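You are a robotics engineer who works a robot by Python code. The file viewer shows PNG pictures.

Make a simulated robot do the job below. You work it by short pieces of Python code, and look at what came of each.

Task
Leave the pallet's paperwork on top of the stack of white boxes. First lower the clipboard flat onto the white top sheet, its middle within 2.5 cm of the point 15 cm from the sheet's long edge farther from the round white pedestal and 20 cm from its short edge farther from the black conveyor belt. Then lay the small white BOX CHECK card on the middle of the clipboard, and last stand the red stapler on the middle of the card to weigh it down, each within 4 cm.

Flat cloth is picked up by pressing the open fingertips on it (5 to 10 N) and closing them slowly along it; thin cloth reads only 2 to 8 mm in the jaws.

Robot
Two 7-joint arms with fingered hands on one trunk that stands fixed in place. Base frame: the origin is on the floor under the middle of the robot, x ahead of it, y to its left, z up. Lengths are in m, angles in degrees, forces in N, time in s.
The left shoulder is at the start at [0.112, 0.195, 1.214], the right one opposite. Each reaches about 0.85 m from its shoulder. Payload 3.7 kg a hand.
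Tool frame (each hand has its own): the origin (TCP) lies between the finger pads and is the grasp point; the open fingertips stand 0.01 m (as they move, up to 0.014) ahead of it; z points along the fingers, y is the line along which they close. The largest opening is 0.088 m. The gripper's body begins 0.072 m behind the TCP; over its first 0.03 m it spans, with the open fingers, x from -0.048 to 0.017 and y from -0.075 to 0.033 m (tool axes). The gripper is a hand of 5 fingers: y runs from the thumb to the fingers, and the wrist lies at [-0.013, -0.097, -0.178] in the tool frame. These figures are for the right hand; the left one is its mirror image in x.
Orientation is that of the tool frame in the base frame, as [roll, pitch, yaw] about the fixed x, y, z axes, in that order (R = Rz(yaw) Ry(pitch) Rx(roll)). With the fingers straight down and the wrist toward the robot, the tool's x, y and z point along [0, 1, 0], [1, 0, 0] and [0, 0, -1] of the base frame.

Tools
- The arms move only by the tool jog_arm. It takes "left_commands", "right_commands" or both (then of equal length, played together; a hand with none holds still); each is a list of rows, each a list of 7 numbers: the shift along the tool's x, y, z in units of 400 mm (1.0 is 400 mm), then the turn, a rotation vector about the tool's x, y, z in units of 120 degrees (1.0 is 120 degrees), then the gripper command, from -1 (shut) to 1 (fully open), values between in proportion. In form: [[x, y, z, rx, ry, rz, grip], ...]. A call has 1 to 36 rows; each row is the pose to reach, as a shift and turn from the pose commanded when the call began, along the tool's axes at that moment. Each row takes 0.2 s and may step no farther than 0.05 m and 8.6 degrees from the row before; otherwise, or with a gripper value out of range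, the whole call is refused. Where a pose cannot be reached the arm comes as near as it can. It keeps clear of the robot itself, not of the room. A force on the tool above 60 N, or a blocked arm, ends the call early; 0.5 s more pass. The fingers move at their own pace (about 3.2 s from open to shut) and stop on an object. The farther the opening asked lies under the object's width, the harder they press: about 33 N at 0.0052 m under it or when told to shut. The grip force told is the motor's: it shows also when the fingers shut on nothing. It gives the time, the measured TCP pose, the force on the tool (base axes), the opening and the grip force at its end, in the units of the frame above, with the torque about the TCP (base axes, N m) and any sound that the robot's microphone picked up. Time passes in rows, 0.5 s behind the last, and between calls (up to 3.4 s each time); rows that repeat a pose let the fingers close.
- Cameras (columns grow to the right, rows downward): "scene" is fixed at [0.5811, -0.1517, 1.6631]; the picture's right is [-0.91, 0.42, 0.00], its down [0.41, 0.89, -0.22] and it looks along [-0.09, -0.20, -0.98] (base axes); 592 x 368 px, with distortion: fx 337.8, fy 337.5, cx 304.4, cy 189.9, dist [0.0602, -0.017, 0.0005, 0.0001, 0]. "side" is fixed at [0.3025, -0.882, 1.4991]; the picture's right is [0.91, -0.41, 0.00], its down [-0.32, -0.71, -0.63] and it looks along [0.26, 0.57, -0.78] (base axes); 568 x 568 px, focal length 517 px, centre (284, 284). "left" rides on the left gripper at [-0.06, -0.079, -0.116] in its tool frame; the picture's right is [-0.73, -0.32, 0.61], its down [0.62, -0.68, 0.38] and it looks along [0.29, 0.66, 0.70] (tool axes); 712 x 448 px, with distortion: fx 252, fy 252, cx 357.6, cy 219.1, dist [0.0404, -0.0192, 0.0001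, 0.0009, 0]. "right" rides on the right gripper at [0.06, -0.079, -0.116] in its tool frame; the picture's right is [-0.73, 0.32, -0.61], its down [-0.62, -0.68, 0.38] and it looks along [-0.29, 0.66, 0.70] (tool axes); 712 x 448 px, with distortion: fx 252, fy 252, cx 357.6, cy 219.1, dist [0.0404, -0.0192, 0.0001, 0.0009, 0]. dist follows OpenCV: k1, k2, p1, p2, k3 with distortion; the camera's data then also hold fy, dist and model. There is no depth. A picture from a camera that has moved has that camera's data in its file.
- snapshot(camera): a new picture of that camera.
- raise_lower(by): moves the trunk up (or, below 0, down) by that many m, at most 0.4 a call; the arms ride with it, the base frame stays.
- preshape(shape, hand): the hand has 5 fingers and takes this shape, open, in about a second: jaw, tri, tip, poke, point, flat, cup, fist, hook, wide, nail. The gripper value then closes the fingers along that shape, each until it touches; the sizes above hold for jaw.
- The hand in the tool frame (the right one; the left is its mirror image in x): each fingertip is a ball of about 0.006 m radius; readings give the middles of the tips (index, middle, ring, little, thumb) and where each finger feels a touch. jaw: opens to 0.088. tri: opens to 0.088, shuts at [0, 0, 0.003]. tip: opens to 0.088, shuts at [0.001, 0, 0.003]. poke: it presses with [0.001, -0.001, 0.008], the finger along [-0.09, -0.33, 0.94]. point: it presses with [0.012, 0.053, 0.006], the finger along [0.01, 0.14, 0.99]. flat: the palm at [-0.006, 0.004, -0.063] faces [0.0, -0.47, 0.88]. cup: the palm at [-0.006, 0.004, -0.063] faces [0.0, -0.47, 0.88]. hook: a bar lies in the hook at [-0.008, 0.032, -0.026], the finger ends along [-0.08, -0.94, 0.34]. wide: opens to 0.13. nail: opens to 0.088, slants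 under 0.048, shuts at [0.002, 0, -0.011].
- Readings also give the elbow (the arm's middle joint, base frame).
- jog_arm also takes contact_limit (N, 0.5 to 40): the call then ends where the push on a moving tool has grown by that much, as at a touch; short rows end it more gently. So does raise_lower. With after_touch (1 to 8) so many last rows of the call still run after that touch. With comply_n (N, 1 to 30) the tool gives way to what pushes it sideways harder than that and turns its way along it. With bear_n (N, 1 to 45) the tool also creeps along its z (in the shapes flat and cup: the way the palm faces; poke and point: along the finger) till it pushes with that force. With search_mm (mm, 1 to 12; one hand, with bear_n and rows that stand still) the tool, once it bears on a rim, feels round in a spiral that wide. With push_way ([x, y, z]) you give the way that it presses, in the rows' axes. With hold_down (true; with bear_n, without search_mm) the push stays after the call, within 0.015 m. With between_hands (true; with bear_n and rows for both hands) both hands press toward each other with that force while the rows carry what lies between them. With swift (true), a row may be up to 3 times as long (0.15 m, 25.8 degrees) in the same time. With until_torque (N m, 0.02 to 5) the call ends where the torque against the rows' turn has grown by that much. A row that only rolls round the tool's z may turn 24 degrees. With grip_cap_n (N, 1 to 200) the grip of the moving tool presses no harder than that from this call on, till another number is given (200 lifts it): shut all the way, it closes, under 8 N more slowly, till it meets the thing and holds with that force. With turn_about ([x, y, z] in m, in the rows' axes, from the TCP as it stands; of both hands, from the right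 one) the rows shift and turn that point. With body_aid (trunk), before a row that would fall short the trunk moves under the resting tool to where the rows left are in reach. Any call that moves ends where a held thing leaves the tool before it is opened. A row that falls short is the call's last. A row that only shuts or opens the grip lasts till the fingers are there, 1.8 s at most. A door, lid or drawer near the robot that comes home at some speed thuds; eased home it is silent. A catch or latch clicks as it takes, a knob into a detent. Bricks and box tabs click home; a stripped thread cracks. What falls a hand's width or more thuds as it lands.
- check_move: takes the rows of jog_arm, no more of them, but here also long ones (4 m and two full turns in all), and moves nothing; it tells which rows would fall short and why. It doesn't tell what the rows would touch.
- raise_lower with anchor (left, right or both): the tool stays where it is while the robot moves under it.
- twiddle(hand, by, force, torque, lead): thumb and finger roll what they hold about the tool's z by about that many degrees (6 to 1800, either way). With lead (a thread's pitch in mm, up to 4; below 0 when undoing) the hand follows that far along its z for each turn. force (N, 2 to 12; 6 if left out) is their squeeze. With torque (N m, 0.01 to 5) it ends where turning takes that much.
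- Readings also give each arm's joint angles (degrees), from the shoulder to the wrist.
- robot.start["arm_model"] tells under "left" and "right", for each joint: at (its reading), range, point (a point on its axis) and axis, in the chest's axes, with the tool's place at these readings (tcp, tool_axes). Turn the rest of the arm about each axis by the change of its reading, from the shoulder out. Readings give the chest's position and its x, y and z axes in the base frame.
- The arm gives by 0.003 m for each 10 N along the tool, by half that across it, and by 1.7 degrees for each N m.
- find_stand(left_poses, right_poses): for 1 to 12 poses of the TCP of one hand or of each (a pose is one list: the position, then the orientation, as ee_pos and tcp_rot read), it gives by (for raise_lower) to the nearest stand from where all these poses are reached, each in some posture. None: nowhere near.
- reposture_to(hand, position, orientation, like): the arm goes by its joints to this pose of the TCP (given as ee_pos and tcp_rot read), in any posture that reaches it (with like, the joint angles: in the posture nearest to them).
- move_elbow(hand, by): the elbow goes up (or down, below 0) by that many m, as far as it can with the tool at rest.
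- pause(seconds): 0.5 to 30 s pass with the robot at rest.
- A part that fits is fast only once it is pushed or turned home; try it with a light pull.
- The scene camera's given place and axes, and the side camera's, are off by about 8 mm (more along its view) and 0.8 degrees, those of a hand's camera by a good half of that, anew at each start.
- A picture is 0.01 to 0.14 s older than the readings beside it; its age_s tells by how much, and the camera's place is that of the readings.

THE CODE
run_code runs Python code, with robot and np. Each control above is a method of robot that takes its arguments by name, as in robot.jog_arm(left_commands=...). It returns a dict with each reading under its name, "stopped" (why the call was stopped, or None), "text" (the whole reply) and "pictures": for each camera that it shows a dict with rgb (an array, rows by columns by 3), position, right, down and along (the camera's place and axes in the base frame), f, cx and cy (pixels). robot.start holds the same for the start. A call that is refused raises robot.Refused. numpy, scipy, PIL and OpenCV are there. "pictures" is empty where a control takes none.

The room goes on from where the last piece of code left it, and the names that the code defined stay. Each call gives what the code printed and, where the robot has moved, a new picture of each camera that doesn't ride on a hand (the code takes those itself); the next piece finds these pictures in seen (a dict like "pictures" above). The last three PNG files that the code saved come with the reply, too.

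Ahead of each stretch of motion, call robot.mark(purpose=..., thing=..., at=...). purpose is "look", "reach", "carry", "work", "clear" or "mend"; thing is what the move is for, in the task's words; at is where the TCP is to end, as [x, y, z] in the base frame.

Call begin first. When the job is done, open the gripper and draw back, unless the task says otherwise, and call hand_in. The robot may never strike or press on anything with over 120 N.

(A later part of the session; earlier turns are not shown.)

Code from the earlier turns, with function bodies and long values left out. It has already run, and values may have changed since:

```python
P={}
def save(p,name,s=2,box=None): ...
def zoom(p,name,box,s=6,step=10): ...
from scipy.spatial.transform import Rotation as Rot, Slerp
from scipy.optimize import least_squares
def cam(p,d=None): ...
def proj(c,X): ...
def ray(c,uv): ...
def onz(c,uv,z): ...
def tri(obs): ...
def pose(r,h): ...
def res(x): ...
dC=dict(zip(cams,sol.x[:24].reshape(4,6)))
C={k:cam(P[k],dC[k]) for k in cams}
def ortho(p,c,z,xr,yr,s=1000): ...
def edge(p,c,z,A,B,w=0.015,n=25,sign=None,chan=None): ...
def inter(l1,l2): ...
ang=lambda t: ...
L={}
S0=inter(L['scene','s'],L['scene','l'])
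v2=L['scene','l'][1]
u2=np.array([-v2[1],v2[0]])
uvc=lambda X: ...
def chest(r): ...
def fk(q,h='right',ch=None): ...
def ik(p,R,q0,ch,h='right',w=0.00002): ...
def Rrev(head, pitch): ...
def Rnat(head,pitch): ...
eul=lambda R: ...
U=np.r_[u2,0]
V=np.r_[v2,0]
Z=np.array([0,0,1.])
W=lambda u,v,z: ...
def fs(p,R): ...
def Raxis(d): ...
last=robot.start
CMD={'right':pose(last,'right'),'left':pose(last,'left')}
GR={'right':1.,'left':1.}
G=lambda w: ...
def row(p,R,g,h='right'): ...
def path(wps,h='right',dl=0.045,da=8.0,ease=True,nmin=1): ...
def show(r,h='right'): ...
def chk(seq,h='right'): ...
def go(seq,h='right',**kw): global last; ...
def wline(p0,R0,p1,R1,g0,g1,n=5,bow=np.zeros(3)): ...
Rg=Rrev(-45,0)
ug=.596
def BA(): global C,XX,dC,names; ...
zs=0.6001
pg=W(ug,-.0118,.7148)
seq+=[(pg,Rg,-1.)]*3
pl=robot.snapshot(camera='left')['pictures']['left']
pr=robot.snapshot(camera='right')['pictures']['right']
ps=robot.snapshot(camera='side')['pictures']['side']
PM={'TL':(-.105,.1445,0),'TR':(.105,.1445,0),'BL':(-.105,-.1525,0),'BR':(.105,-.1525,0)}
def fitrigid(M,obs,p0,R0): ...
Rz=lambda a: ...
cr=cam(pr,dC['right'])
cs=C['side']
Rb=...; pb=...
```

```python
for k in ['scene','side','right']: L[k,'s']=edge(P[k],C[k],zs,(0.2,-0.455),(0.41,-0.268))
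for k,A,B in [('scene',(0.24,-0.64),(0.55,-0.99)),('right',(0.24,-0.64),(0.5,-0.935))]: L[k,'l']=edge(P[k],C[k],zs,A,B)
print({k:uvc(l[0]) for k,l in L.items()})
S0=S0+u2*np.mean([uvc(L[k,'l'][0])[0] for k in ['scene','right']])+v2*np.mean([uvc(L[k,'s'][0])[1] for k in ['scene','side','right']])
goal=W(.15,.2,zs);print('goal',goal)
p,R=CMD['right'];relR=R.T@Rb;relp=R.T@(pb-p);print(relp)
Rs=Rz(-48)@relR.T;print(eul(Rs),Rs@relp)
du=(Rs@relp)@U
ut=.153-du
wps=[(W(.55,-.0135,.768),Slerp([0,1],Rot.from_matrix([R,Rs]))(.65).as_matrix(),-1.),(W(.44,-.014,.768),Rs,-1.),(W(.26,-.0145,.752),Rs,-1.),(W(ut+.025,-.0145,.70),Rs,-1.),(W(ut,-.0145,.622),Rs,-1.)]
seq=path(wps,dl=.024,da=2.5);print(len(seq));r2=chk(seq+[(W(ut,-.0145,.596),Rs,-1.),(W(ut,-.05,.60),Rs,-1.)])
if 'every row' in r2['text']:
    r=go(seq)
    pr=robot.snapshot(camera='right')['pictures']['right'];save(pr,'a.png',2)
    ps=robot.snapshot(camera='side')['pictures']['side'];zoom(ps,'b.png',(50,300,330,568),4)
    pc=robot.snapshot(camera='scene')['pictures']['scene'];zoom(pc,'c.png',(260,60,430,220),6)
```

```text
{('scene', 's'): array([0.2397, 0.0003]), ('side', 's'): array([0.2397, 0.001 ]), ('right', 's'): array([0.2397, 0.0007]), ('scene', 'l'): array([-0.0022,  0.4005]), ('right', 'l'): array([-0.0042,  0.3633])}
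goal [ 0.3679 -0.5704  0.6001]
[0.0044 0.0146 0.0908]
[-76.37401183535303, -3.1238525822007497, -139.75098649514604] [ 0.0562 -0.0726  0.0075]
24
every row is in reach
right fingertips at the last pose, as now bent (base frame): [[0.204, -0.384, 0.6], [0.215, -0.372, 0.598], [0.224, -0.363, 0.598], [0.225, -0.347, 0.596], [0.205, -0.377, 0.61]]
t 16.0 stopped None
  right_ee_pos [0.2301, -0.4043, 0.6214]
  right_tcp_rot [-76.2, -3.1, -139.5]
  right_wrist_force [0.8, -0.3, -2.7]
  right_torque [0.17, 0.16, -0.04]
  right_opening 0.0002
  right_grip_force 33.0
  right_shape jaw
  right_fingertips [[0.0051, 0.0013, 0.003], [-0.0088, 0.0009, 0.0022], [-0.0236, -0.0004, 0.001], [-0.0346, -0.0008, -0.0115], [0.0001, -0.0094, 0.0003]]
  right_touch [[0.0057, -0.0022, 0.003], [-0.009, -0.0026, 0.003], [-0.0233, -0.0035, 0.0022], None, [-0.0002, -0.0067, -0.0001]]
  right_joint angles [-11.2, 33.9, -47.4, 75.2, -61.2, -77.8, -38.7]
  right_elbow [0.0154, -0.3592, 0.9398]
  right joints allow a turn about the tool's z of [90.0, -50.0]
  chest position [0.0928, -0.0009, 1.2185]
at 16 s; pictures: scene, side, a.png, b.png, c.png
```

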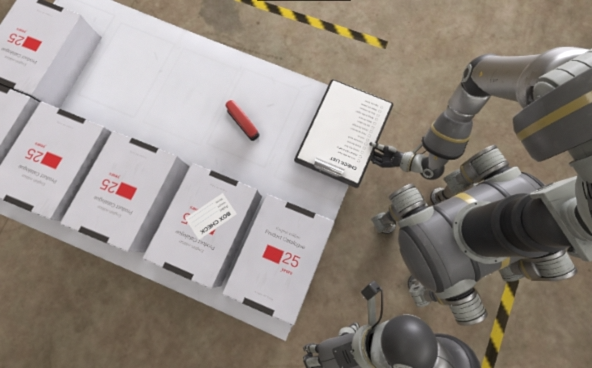

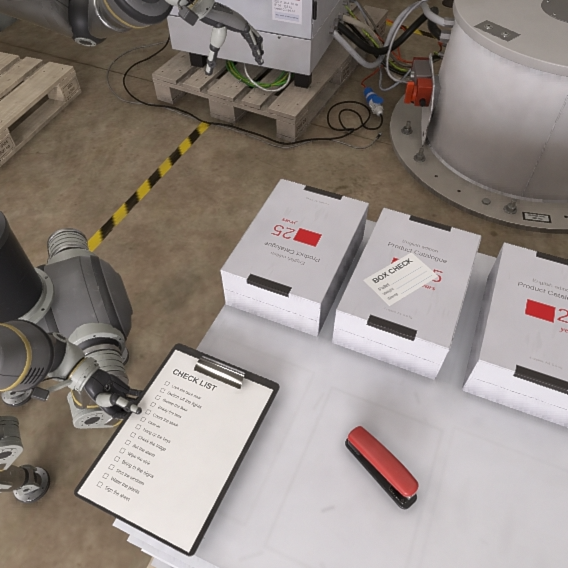

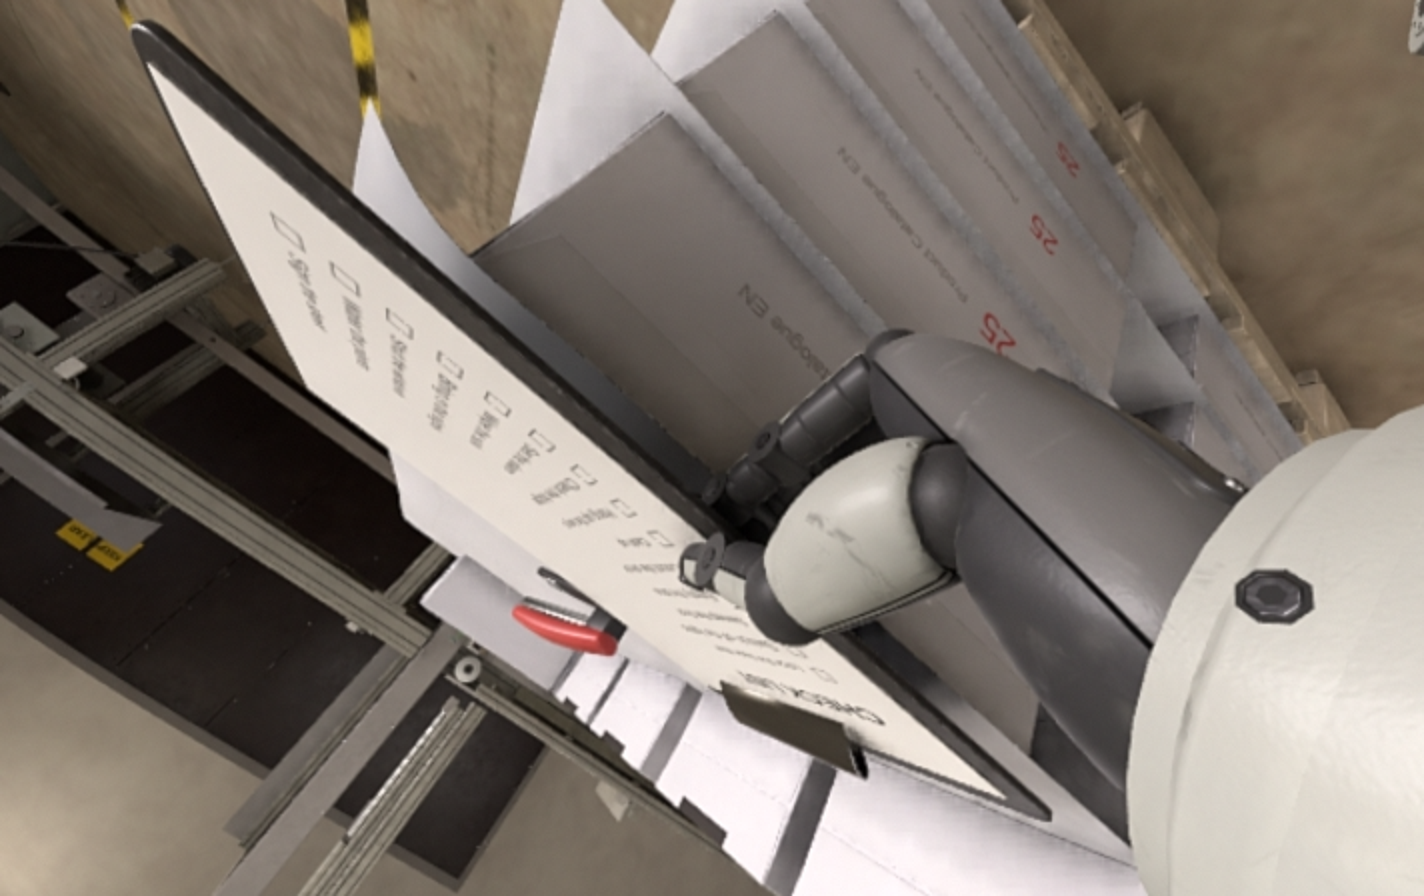

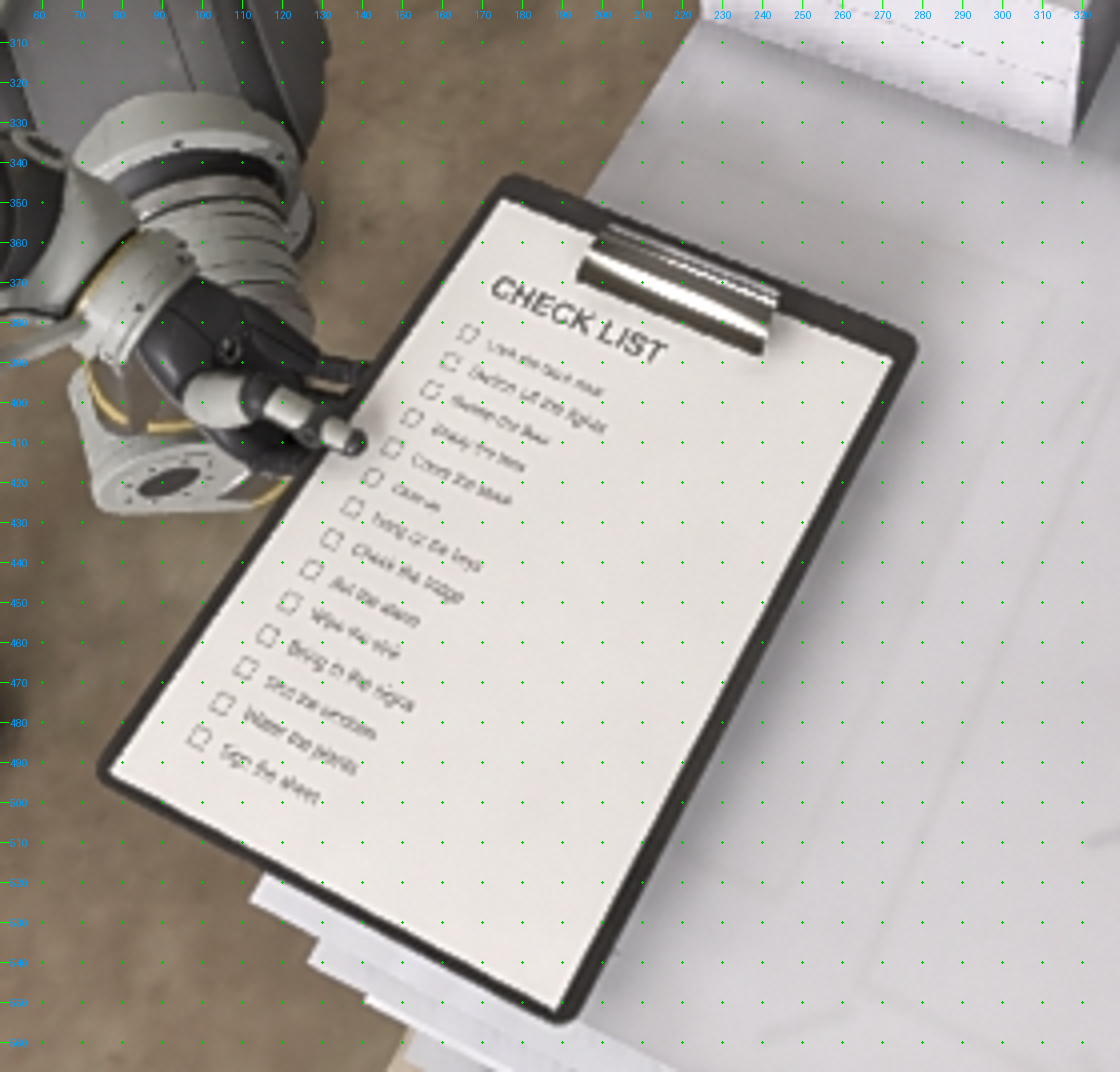

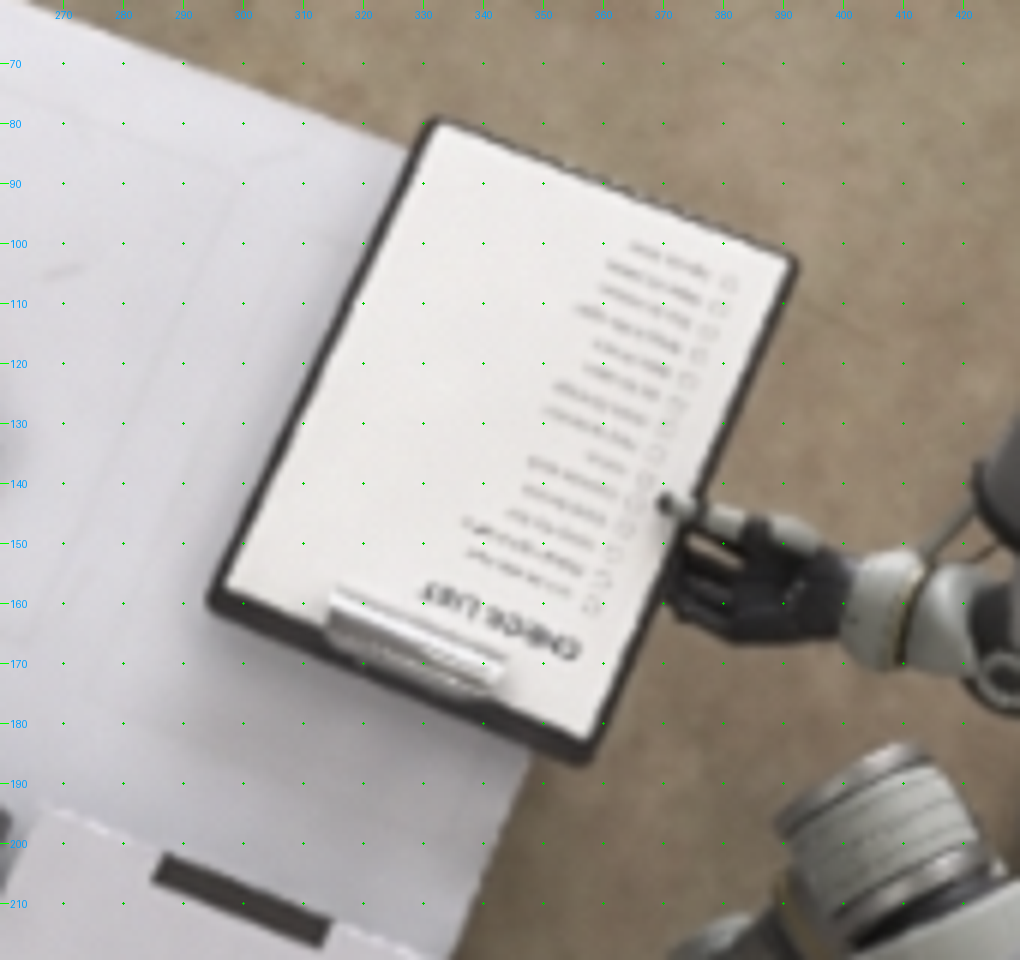

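```python
cr=cam(pr,dC['right']);cc=C['scene']
pb,Rb=fitrigid(PM,[(cs,'TL',(175,348.7)),(cs,'TR',(272.8,389)),(cs,'BL',(76.3,492.5)),(cs,'BR',(188.5,552)),(cc,'TL',(357,183)),(cc,'TR',(296.3,157)),(cc,'BL',(391,102.7)),(cc,'BR',(333,79.8)),(cr,'BL',(73,30.7)),(cr,'TL',(503,398.5))],np.array([.29,-.48,.63]),Rz(-48))
print(pb,uvc(pb),eul(Rb))
for k in PM: print(k,pb+Rb@PM[k],uvc(pb+Rb@PM[k]))
p,R=pose(last,'right');T=np.array(last['right_fingertips'])@R.T+p;print([uvc(t) for t in T],T[:,2],proj(cs,T[4]),proj(cc,T[4]))
print('sheet edge by hand cam',uvc(onz(cr,(236,129),zs)),uvc(onz(cr,(300,187),zs)))
```

```text
res [-0.4  0.8 -0.8  0.3  0.2  0.  -0.8 -0.6  0.7 -0.3  1.3  0.4  0.2  0.6  0.1  0.4  0.1  0.4 -0.6  0. ]
[ 0.2875 -0.4788  0.6288] [0.1515 0.0782] [-0.28585270928890183, -0.8356956863791313, -48.94340105487009]
TL [ 0.3276 -0.3048  0.6265] [ 0.2977 -0.0244]
TR [ 0.4655 -0.4631  0.6296] [0.2942 0.1855]
BL [ 0.1036 -0.4998  0.628 ] [ 0.0007 -0.0293]
BR [ 0.2415 -0.6582  0.6311] [-0.0027  0.1807]
[array([ 0.1535, -0.0126]), array([ 0.1674, -0.0131]), array([ 0.1822, -0.0142]), array([ 0.1934, -0.0261]), array([ 0.1591, -0.0176])] [0.6211 0.6206 0.6207 0.6176 0.6306] [137.1422 410.8161] [371.2125 143.4901]
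sheet edge by hand cam [ 0.0557 -0.0052] [ 0.1034 -0.0047]
at 16 s; pictures: none, as the robot has not moved
```

```python
p,R=CMD['right']
R2=Rot.from_rotvec(np.cross(Z,V)*np.radians(1.0)).as_matrix()@R
print((R2@R.T@V))
r=go(path([(p-0.0012*V-Z*.012,R2,-1.),(p-0.0012*V-Z*.0255,R2,-1.)],dl=.004),contact_limit=3.)
print(r['text'][:300])
pr=robot.snapshot(camera='right')['pictures']['right'];save(pr,'a.png',2)
```

```text
[ 0.6689 -0.7431 -0.0175]
t 17.8 stopped None
  right_ee_pos [0.2284, -0.4029, 0.5965]
  right_tcp_rot [-77.3, -3.3, -139.5]
  right_wrist_force [0.5, -0.5, -0.3]
  right_torque [0.15, 0.11, -0.03]
  right_opening 0.0002
  right_grip_force 32.6
  right_shape jaw
  right_fingertips [[0.0051, 0.0013, 0.003], [-0.0088, 0.0009, 0.0022], [-0.0236, -0.0004, 0.001], [-0.0346, -0.0008, -0.0115], [0.0001, -0.0094, 0.0003]]
  right_touch [[0.005, -0.002, 0.0026], [-0.0086, -0.0031, 0.0032], [-0.0242, -0.0041, 0.0007], None, [0.0001, -0.008, 0.002]]
  right_joint angles [-8.7, 30.7, -48.2, 67.6, -62.0, -74.9, -35.6]
  right_elbow [0.0256, -0.3475, 0.9304]
  right joints allow a turn about the tool's z of [80.0, -20.0]
  chest position [0.0928, -0.0007, 1.2185]
time_s: 17.8
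left_ee_pos: [0.5975, -0.0066, 1.0003]
left_tcp_rot: [180.0, 0.1, 90.0]
left_wrist_force: [-0.2, -0.3, 0.1]
left_torque: [-0.02, -0.02, 0.02]
left_opening: 0.0876
left_grip_force: 0.0
left_shape: jaw
left_fingertips: [[-0.0048, 0.0489, 0.0017], [0.0092, 0.0499, 0.003], [0.0229, 0.0501,
at 18 s; pictures: scene, side, a.png
```

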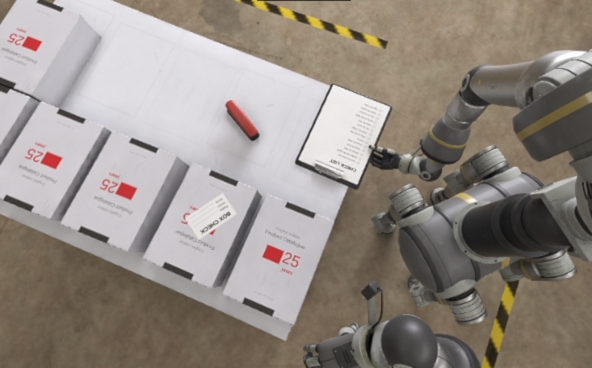

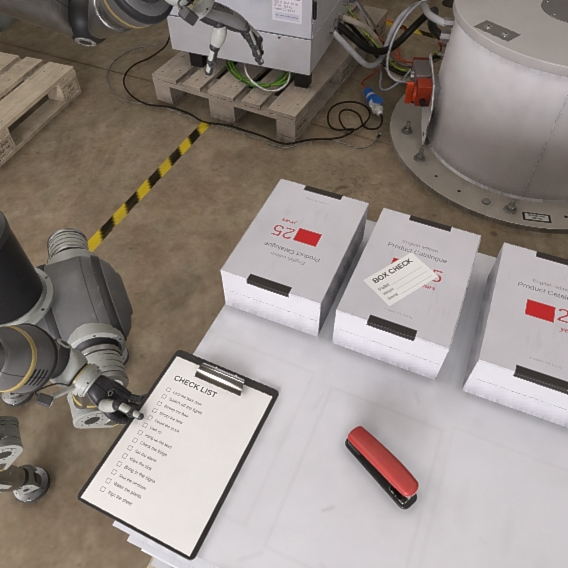

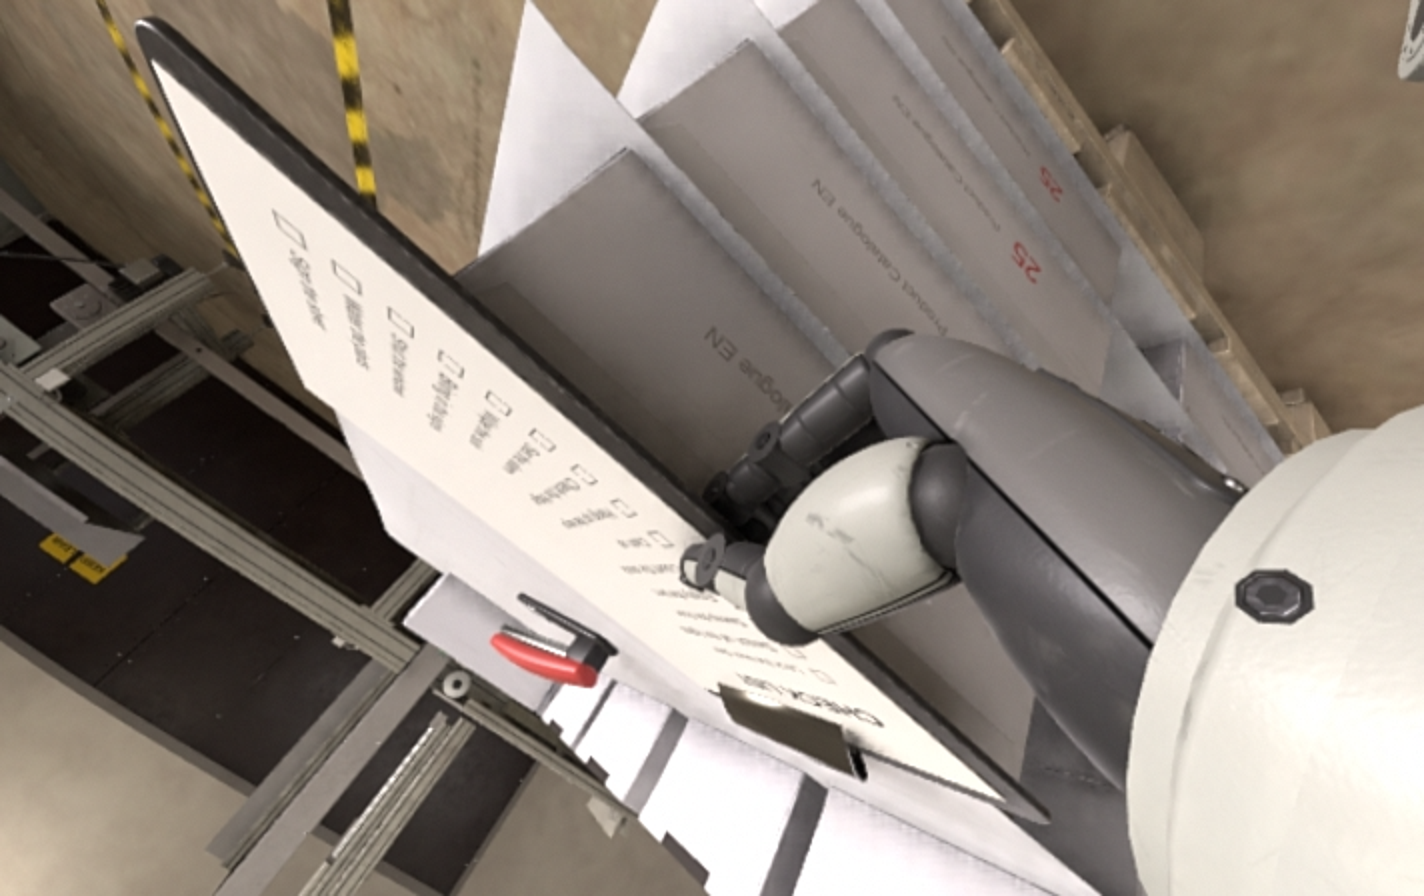

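```python
p,R=CMD['right'];wo=.028;g=G(wo);ft=np.array([-0.002,wo/2+.006,.003])
at=lambda X,R,t:(X-R@t,R)
Rp=Rrev(-48,62)
wps=[(*at(W(.163,-.034,.586),Rrev(-48,8),ft),g),(*at(W(.166,-.051,.597),Rrev(-48,36),ft),g),(*at(W(.166,-.046,.6064),Rp,ft),g)]
endp=(*at(W(.166,.084,.6064),Rp,ft),g)
first=[(p+Z*.002,R,G(.008)),(p+Z*.004,R,G(.016)),(p+Z*.004,R,g)]
c0_=CMD['right'];CMD['right']=first[-1][:2];GR['right']=g
seq=first+path(wps,dl=.012);CMD['right']=c0_
r2=chk(seq+[endp])
if 'every row' in r2['text']:
    robot.mark(purpose='clear',thing='clipboard',at=wps[-1][0].tolist())
    r=go(seq)
    p,R=pose(last,'right');T=np.array(last['right_fingertips'])@R.T+p;print([uvc(t) for t in T],T[:,2])
    pr=robot.snapshot(camera='right')['pictures']['right'];save(pr,'a.png',2)
    ps=robot.snapshot(camera='side')['pictures']['side'];zoom(ps,'b.png',(50,300,330,568),4)
```

```text
every row is in reach
right fingertips at the last pose, as now bent (base frame): [[0.306, -0.491, 0.615], [0.316, -0.481, 0.616], [0.327, -0.471, 0.617], [0.332, -0.46, 0.628], [0.316, -0.494, 0.622]]
t 22.0 stopped None
  right_ee_pos [0.2214, -0.3907, 0.6176]
  right_tcp_rot [-152.1, -0.3, -138.0]
  right_wrist_force [-0.2, 0.0, 0.6]
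  right_torque [0.01, 0.03, -0.02]
  right_opening 0.0279
  right_grip_force 0.1
  right_shape jaw
  right_fingertips [[0.0046, 0.02, 0.0031], [-0.0089, 0.0203, 0.0028], [-0.0228, 0.0203, 0.0007], [-0.0361, 0.0217, -0.0106], [0.0001, -0.0208, 0.0017]]
  right_joint angles [1.7, 69.7, -55.6, 101.0, 51.2, -38.9, -95.8]
  right_elbow [0.1037, -0.5, 1.0762]
  right joints allow a turn about the tool's z of [200.0, -170.0]
  chest position [0.0927, -0.0007, 1.2185]
[array([ 0.1566, -0.0478]), array([ 0.1701, -0.0482]), array([ 0.184 , -0.0492]), array([ 0.1974, -0.0557]), array([ 0.1612, -0.0124])] [0.6055 0.6056 0.6074 0.6166 0.6258]
at 22 s; pictures: scene, side, a.png, b.png
```

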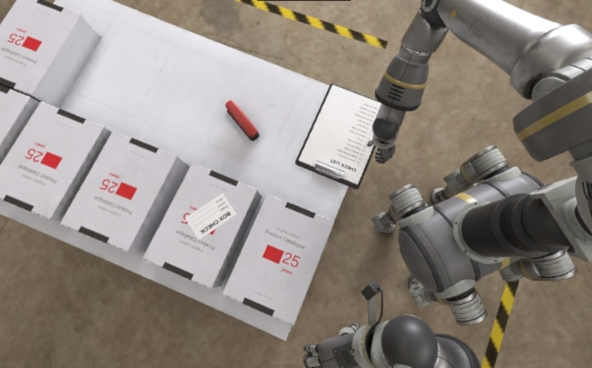

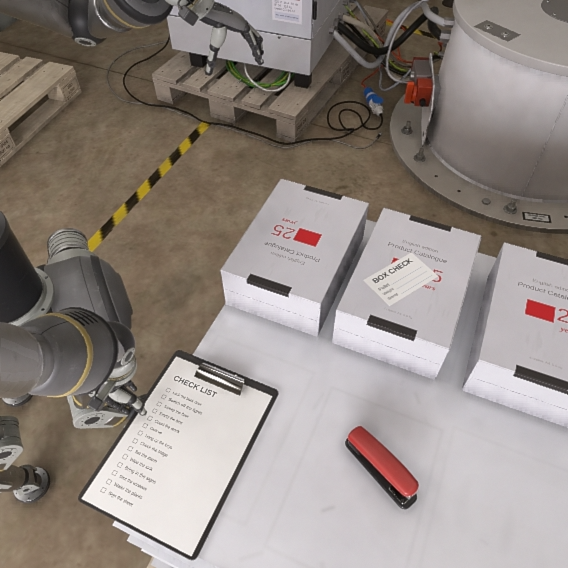

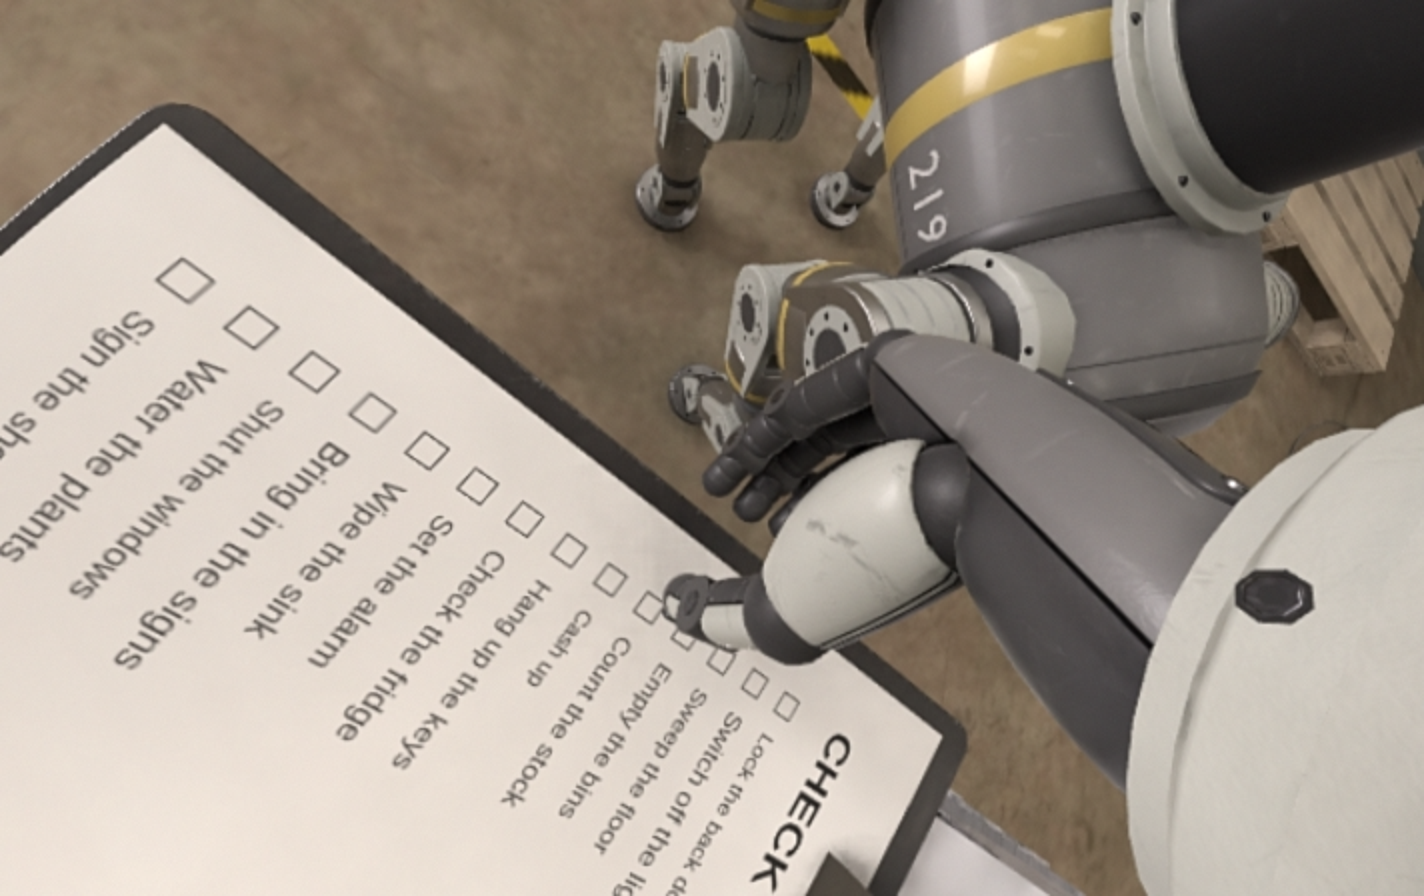

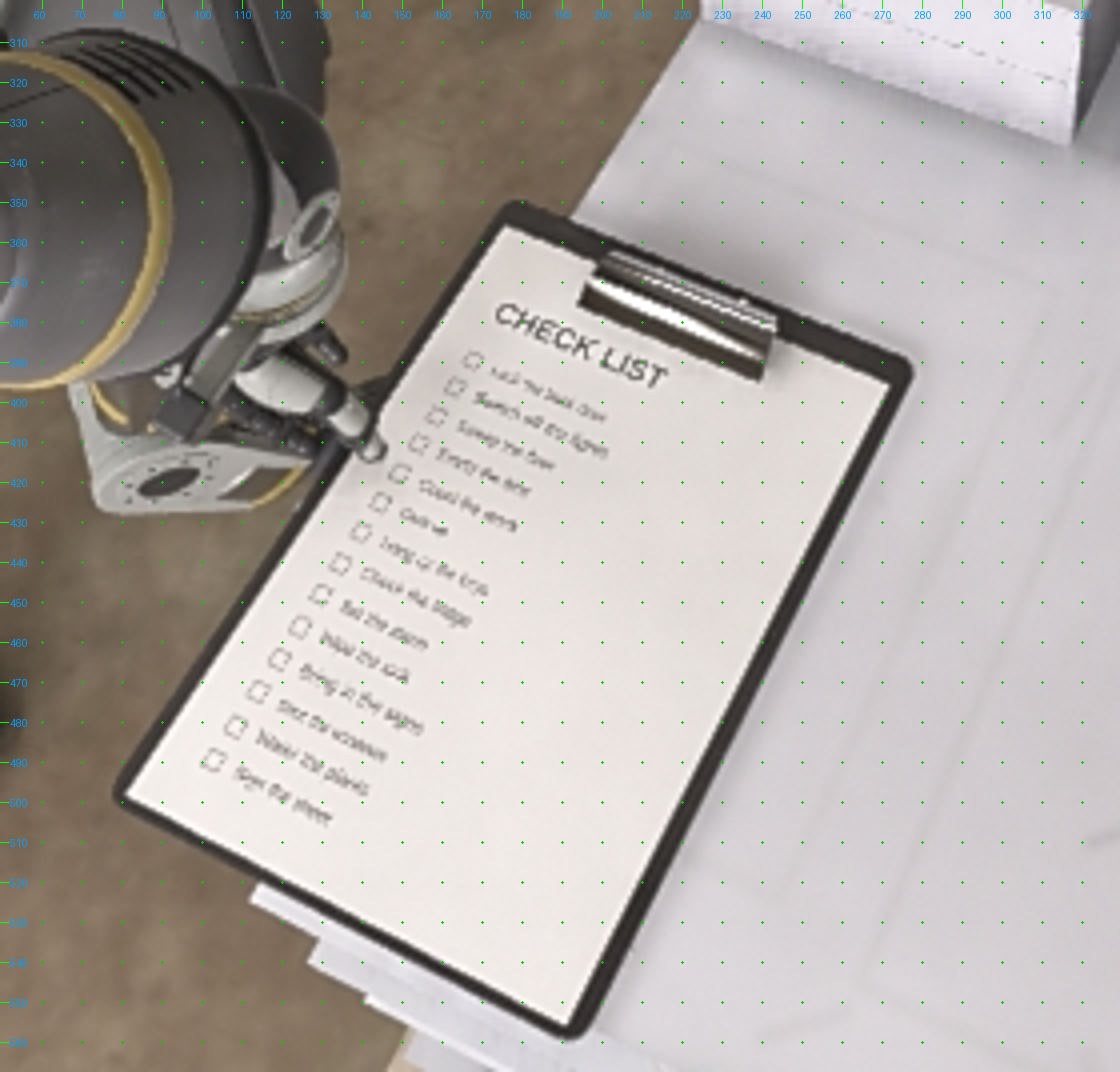

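```python
endp=(*at(W(.168,.085,.607),Rp,ft),g)
robot.mark(purpose='work',thing='clipboard',at=endp[0].tolist())
r=go(path([(*at(W(.168,-.03,.607),Rp,ft),g),endp],dl=.005),contact_limit=15.)
p,R=pose(last,'right');T=np.array(last['right_fingertips'])@R.T+p;print([uvc(t) for t in T],T[:,2])
pr=robot.snapshot(camera='right')['pictures']['right'];save(pr,'a.png',2)
ps=robot.snapshot(camera='side')['pictures']['side'];pc=robot.snapshot(camera='scene')['pictures']['scene']
ortho(ps,cs,zs+.0037,(0.08,.68),(-.85,-.3),1800).save('b.png');ortho(pc,cc,zs+.0037,(0.08,.68),(-.85,-.3),1800).save('c.png')
```

```text
t 28.0 stopped None
  right_ee_pos [0.3123, -0.4863, 0.6192]
  right_tcp_rot [-152.1, -0.3, -138.0]
  right_wrist_force [-1.3, 0.1, 1.3]
  right_torque [0.01, -0.02, 0.0]
  right_opening 0.0275
  right_grip_force 0.0
  right_shape jaw
  right_fingertips [[0.0047, 0.02, 0.004], [-0.0105, 0.0203, 0.0035], [-0.0228, 0.0203, 0.0007], [-0.0361, 0.0217, -0.0106], [0.0006, -0.0212, 0.0021]]
  right_touch [None, [-0.0096, 0.0172, 0.008], None, None, None]
  right_joint angles [13.8, 67.3, -52.5, 79.8, 77.6, -45.0, -127.6]
  right_elbow [0.1374, -0.4938, 1.0629]
  right joints allow a turn about the tool's z of [190.0, -170.0]
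  chest position [0.0926, -0.0006, 1.2185]
[array([0.1601, 0.0845]), array([0.1753, 0.084 ]), array([0.1876, 0.0827]), array([0.201 , 0.0761]), array([0.1643, 0.12  ])] [0.6063 0.6066 0.609  0.6182 0.6273]
at 28 s; pictures: scene, side, a.png, b.png, c.png
```

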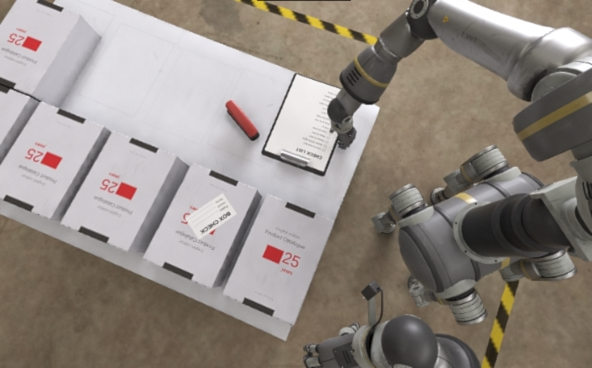

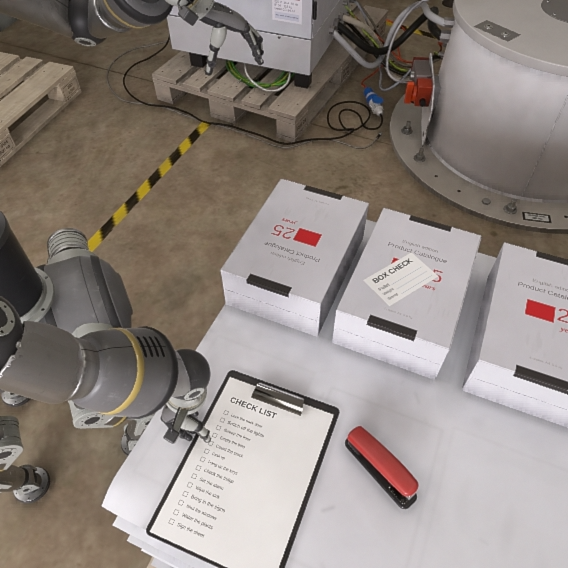

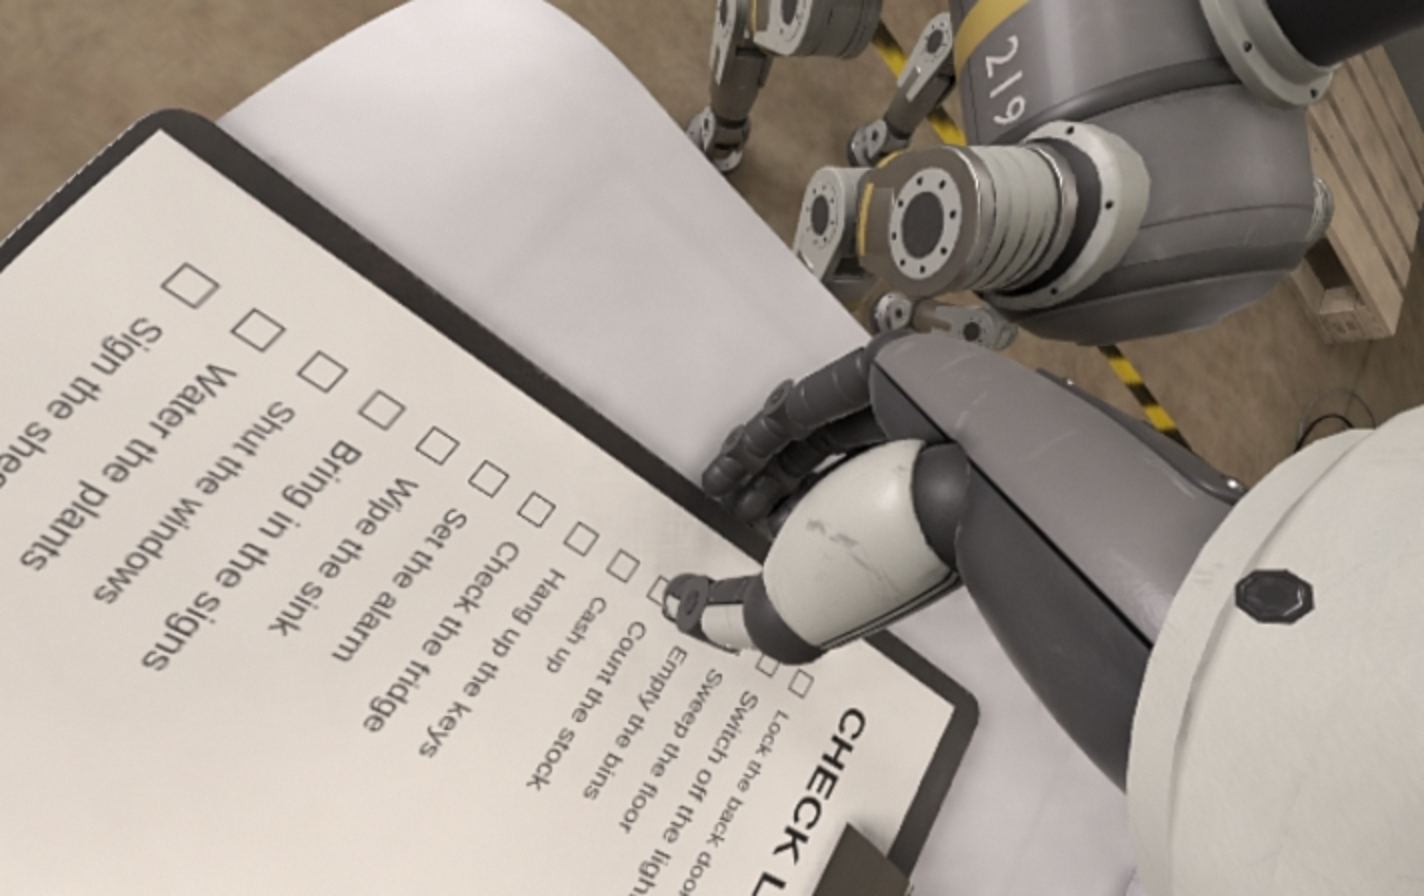

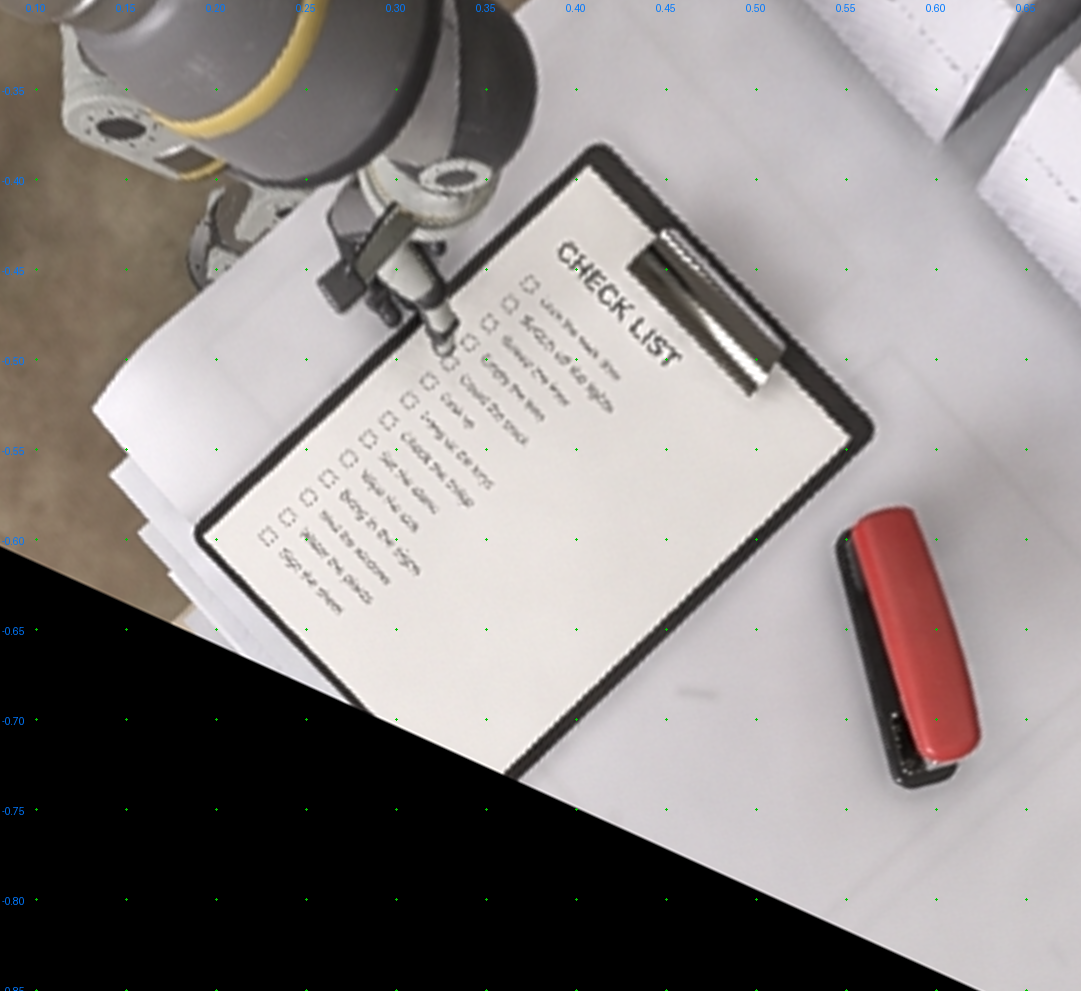

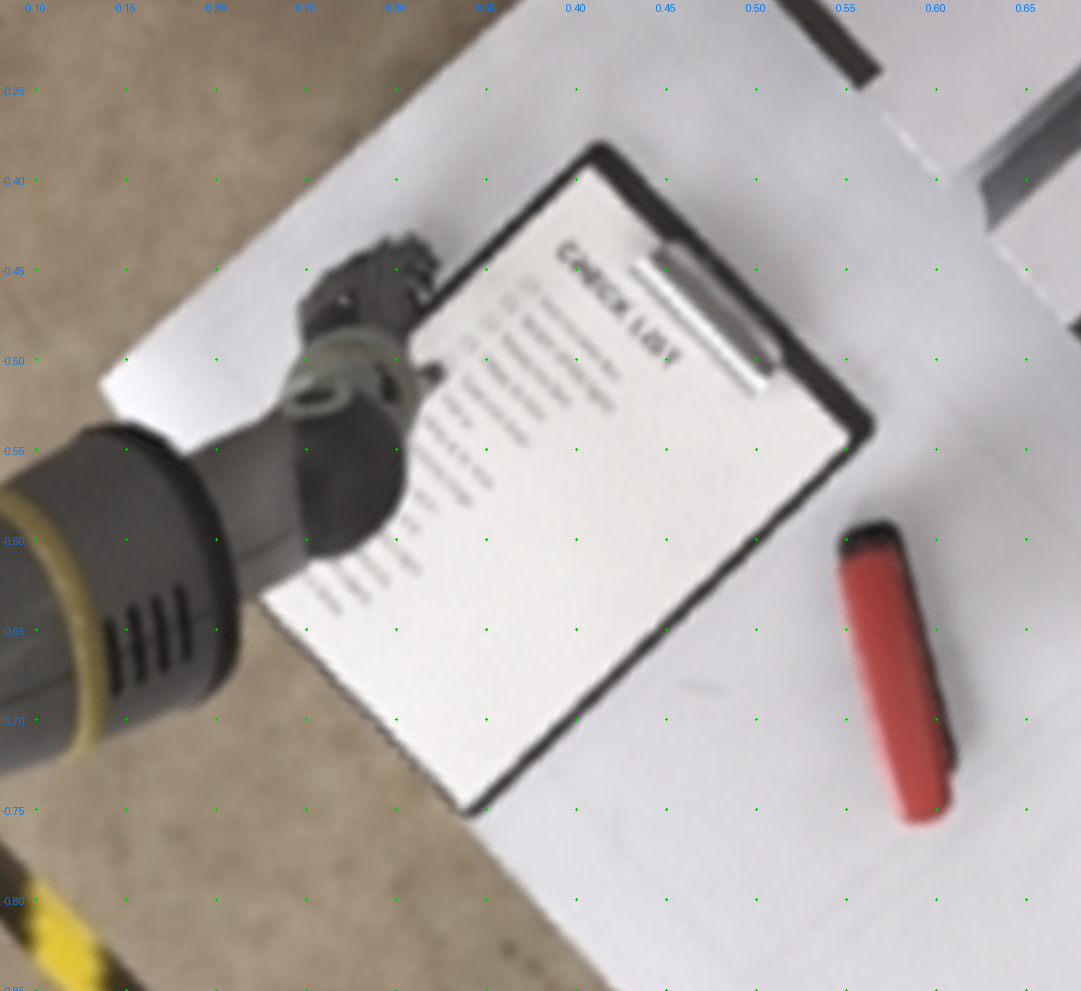

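```python
board=np.array([.376,-.5683,zs+.0037])
p,R=CMD['right']
wps=[(p-0.006*V+Z*.012,R,g),(p+np.array([.012,.015,.07]),Rrev(-42,59),g),(np.array([.43,-.445,.765]),Rrev(-28,54),g)]
seq=path(wps,dl=.035);r2=chk(seq)
if 'every row' in r2['text']:
    robot.mark(purpose='clear',thing='clipboard',at=wps[-1][0].tolist())
    r=go(seq)
    robot.mark(purpose='reach',thing='BOX CHECK card',at=[.787,-.389,.734])
    r=robot.raise_lower(by=-0.2,anchor='right');last=r;print(r['text'])
```

```text
every row is in reach
right fingertips at the last pose, as now bent (base frame): [[0.413, -0.443, 0.75], [0.42, -0.43, 0.75], [0.424, -0.417, 0.753], [0.424, -0.402, 0.76], [0.444, -0.454, 0.775]]
t 30.3 stopped None
  right_ee_pos [0.4268, -0.4452, 0.7659]
  right_tcp_rot [-144.3, 0.2, -117.9]
  right_wrist_force [0.0, -0.4, -0.4]
  right_torque [0.03, -0.04, 0.01]
  right_opening 0.027
  right_grip_force 0.0
  right_shape jaw
  right_fingertips [[0.0047, 0.02, 0.004], [-0.0104, 0.02, 0.0036], [-0.0228, 0.0203, 0.0007], [-0.0361, 0.0217, -0.0106], [0.0006, -0.0212, 0.0021]]
  right_joint angles [25.2, 75.4, -45.9, 102.0, 68.1, -63.5, -127.3]
  right_elbow [0.1555, -0.5114, 1.1154]
  right joints allow a turn about the tool's z of [60.0, -130.0]
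  chest position [0.0927, -0.0007, 1.2185]
time_s: 33.0
left_ee_pos: [0.5977, -0.0076, 0.8661]
left_tcp_rot: [179.9, 0.1, 90.2]
left_wrist_force: [-0.2, 0.2, 0.0]
left_torque: [-0.01, 0.0, 0.01]
left_opening: 0.0876
left_grip_force: 0.0
left_shape: jaw
left_fingertips: [[-0.0048, 0.0489, 0.0017], [0.0092, 0.0499, 0.003], [0.0229, 0.0501, -0.0003], [0.036, 0.048, -0.0163], [0.0005, -0.0506, 0.0007]]
left_joint angles: [95.5, 20.4, -65.4, 128.2, 31.3, -115.3, 78.6]
left_elbow: [0.5087, 0.2858, 0.9124]
right_ee_pos: [0.428, -0.4448, 0.7658]
right_tcp_rot: [-143.8, 0.2, -118.0]
right_wrist_force: [-0.5, 0.4, -1.0]
right_torque: [0.02, 0.03, 0.0]
right_opening: 0.027
right_grip_force: 0.1
right_shape: jaw
right_fingertips: [[0.0047, 0.02, 0.004], [-0.0104, 0.02, 0.0036], [-0.0228, 0.0203, 0.0007], [-0.0361, 0.0217, -0.0106], [0.0006, -0.0212, 0.0021]]
right_joint angles: [37.9, 119.8, -48.5, 133.3, 83.9, -36.7, -119.7]
right_elbow: [0.2426, -0.494, 1.2172]
right hand out of reach, approached as far as the arm can: row 1
trunk travel left (down, up): [-0.099, 0.317]
chest position: [0.2092, 0.0006, 1.0826]
chest axes: [[0.8006, 0.0, -0.5991], [0.0, 1.0, 0.0], [0.5991, 0.0, 0.8006]]
at 33 s; pictures: scene, side
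```

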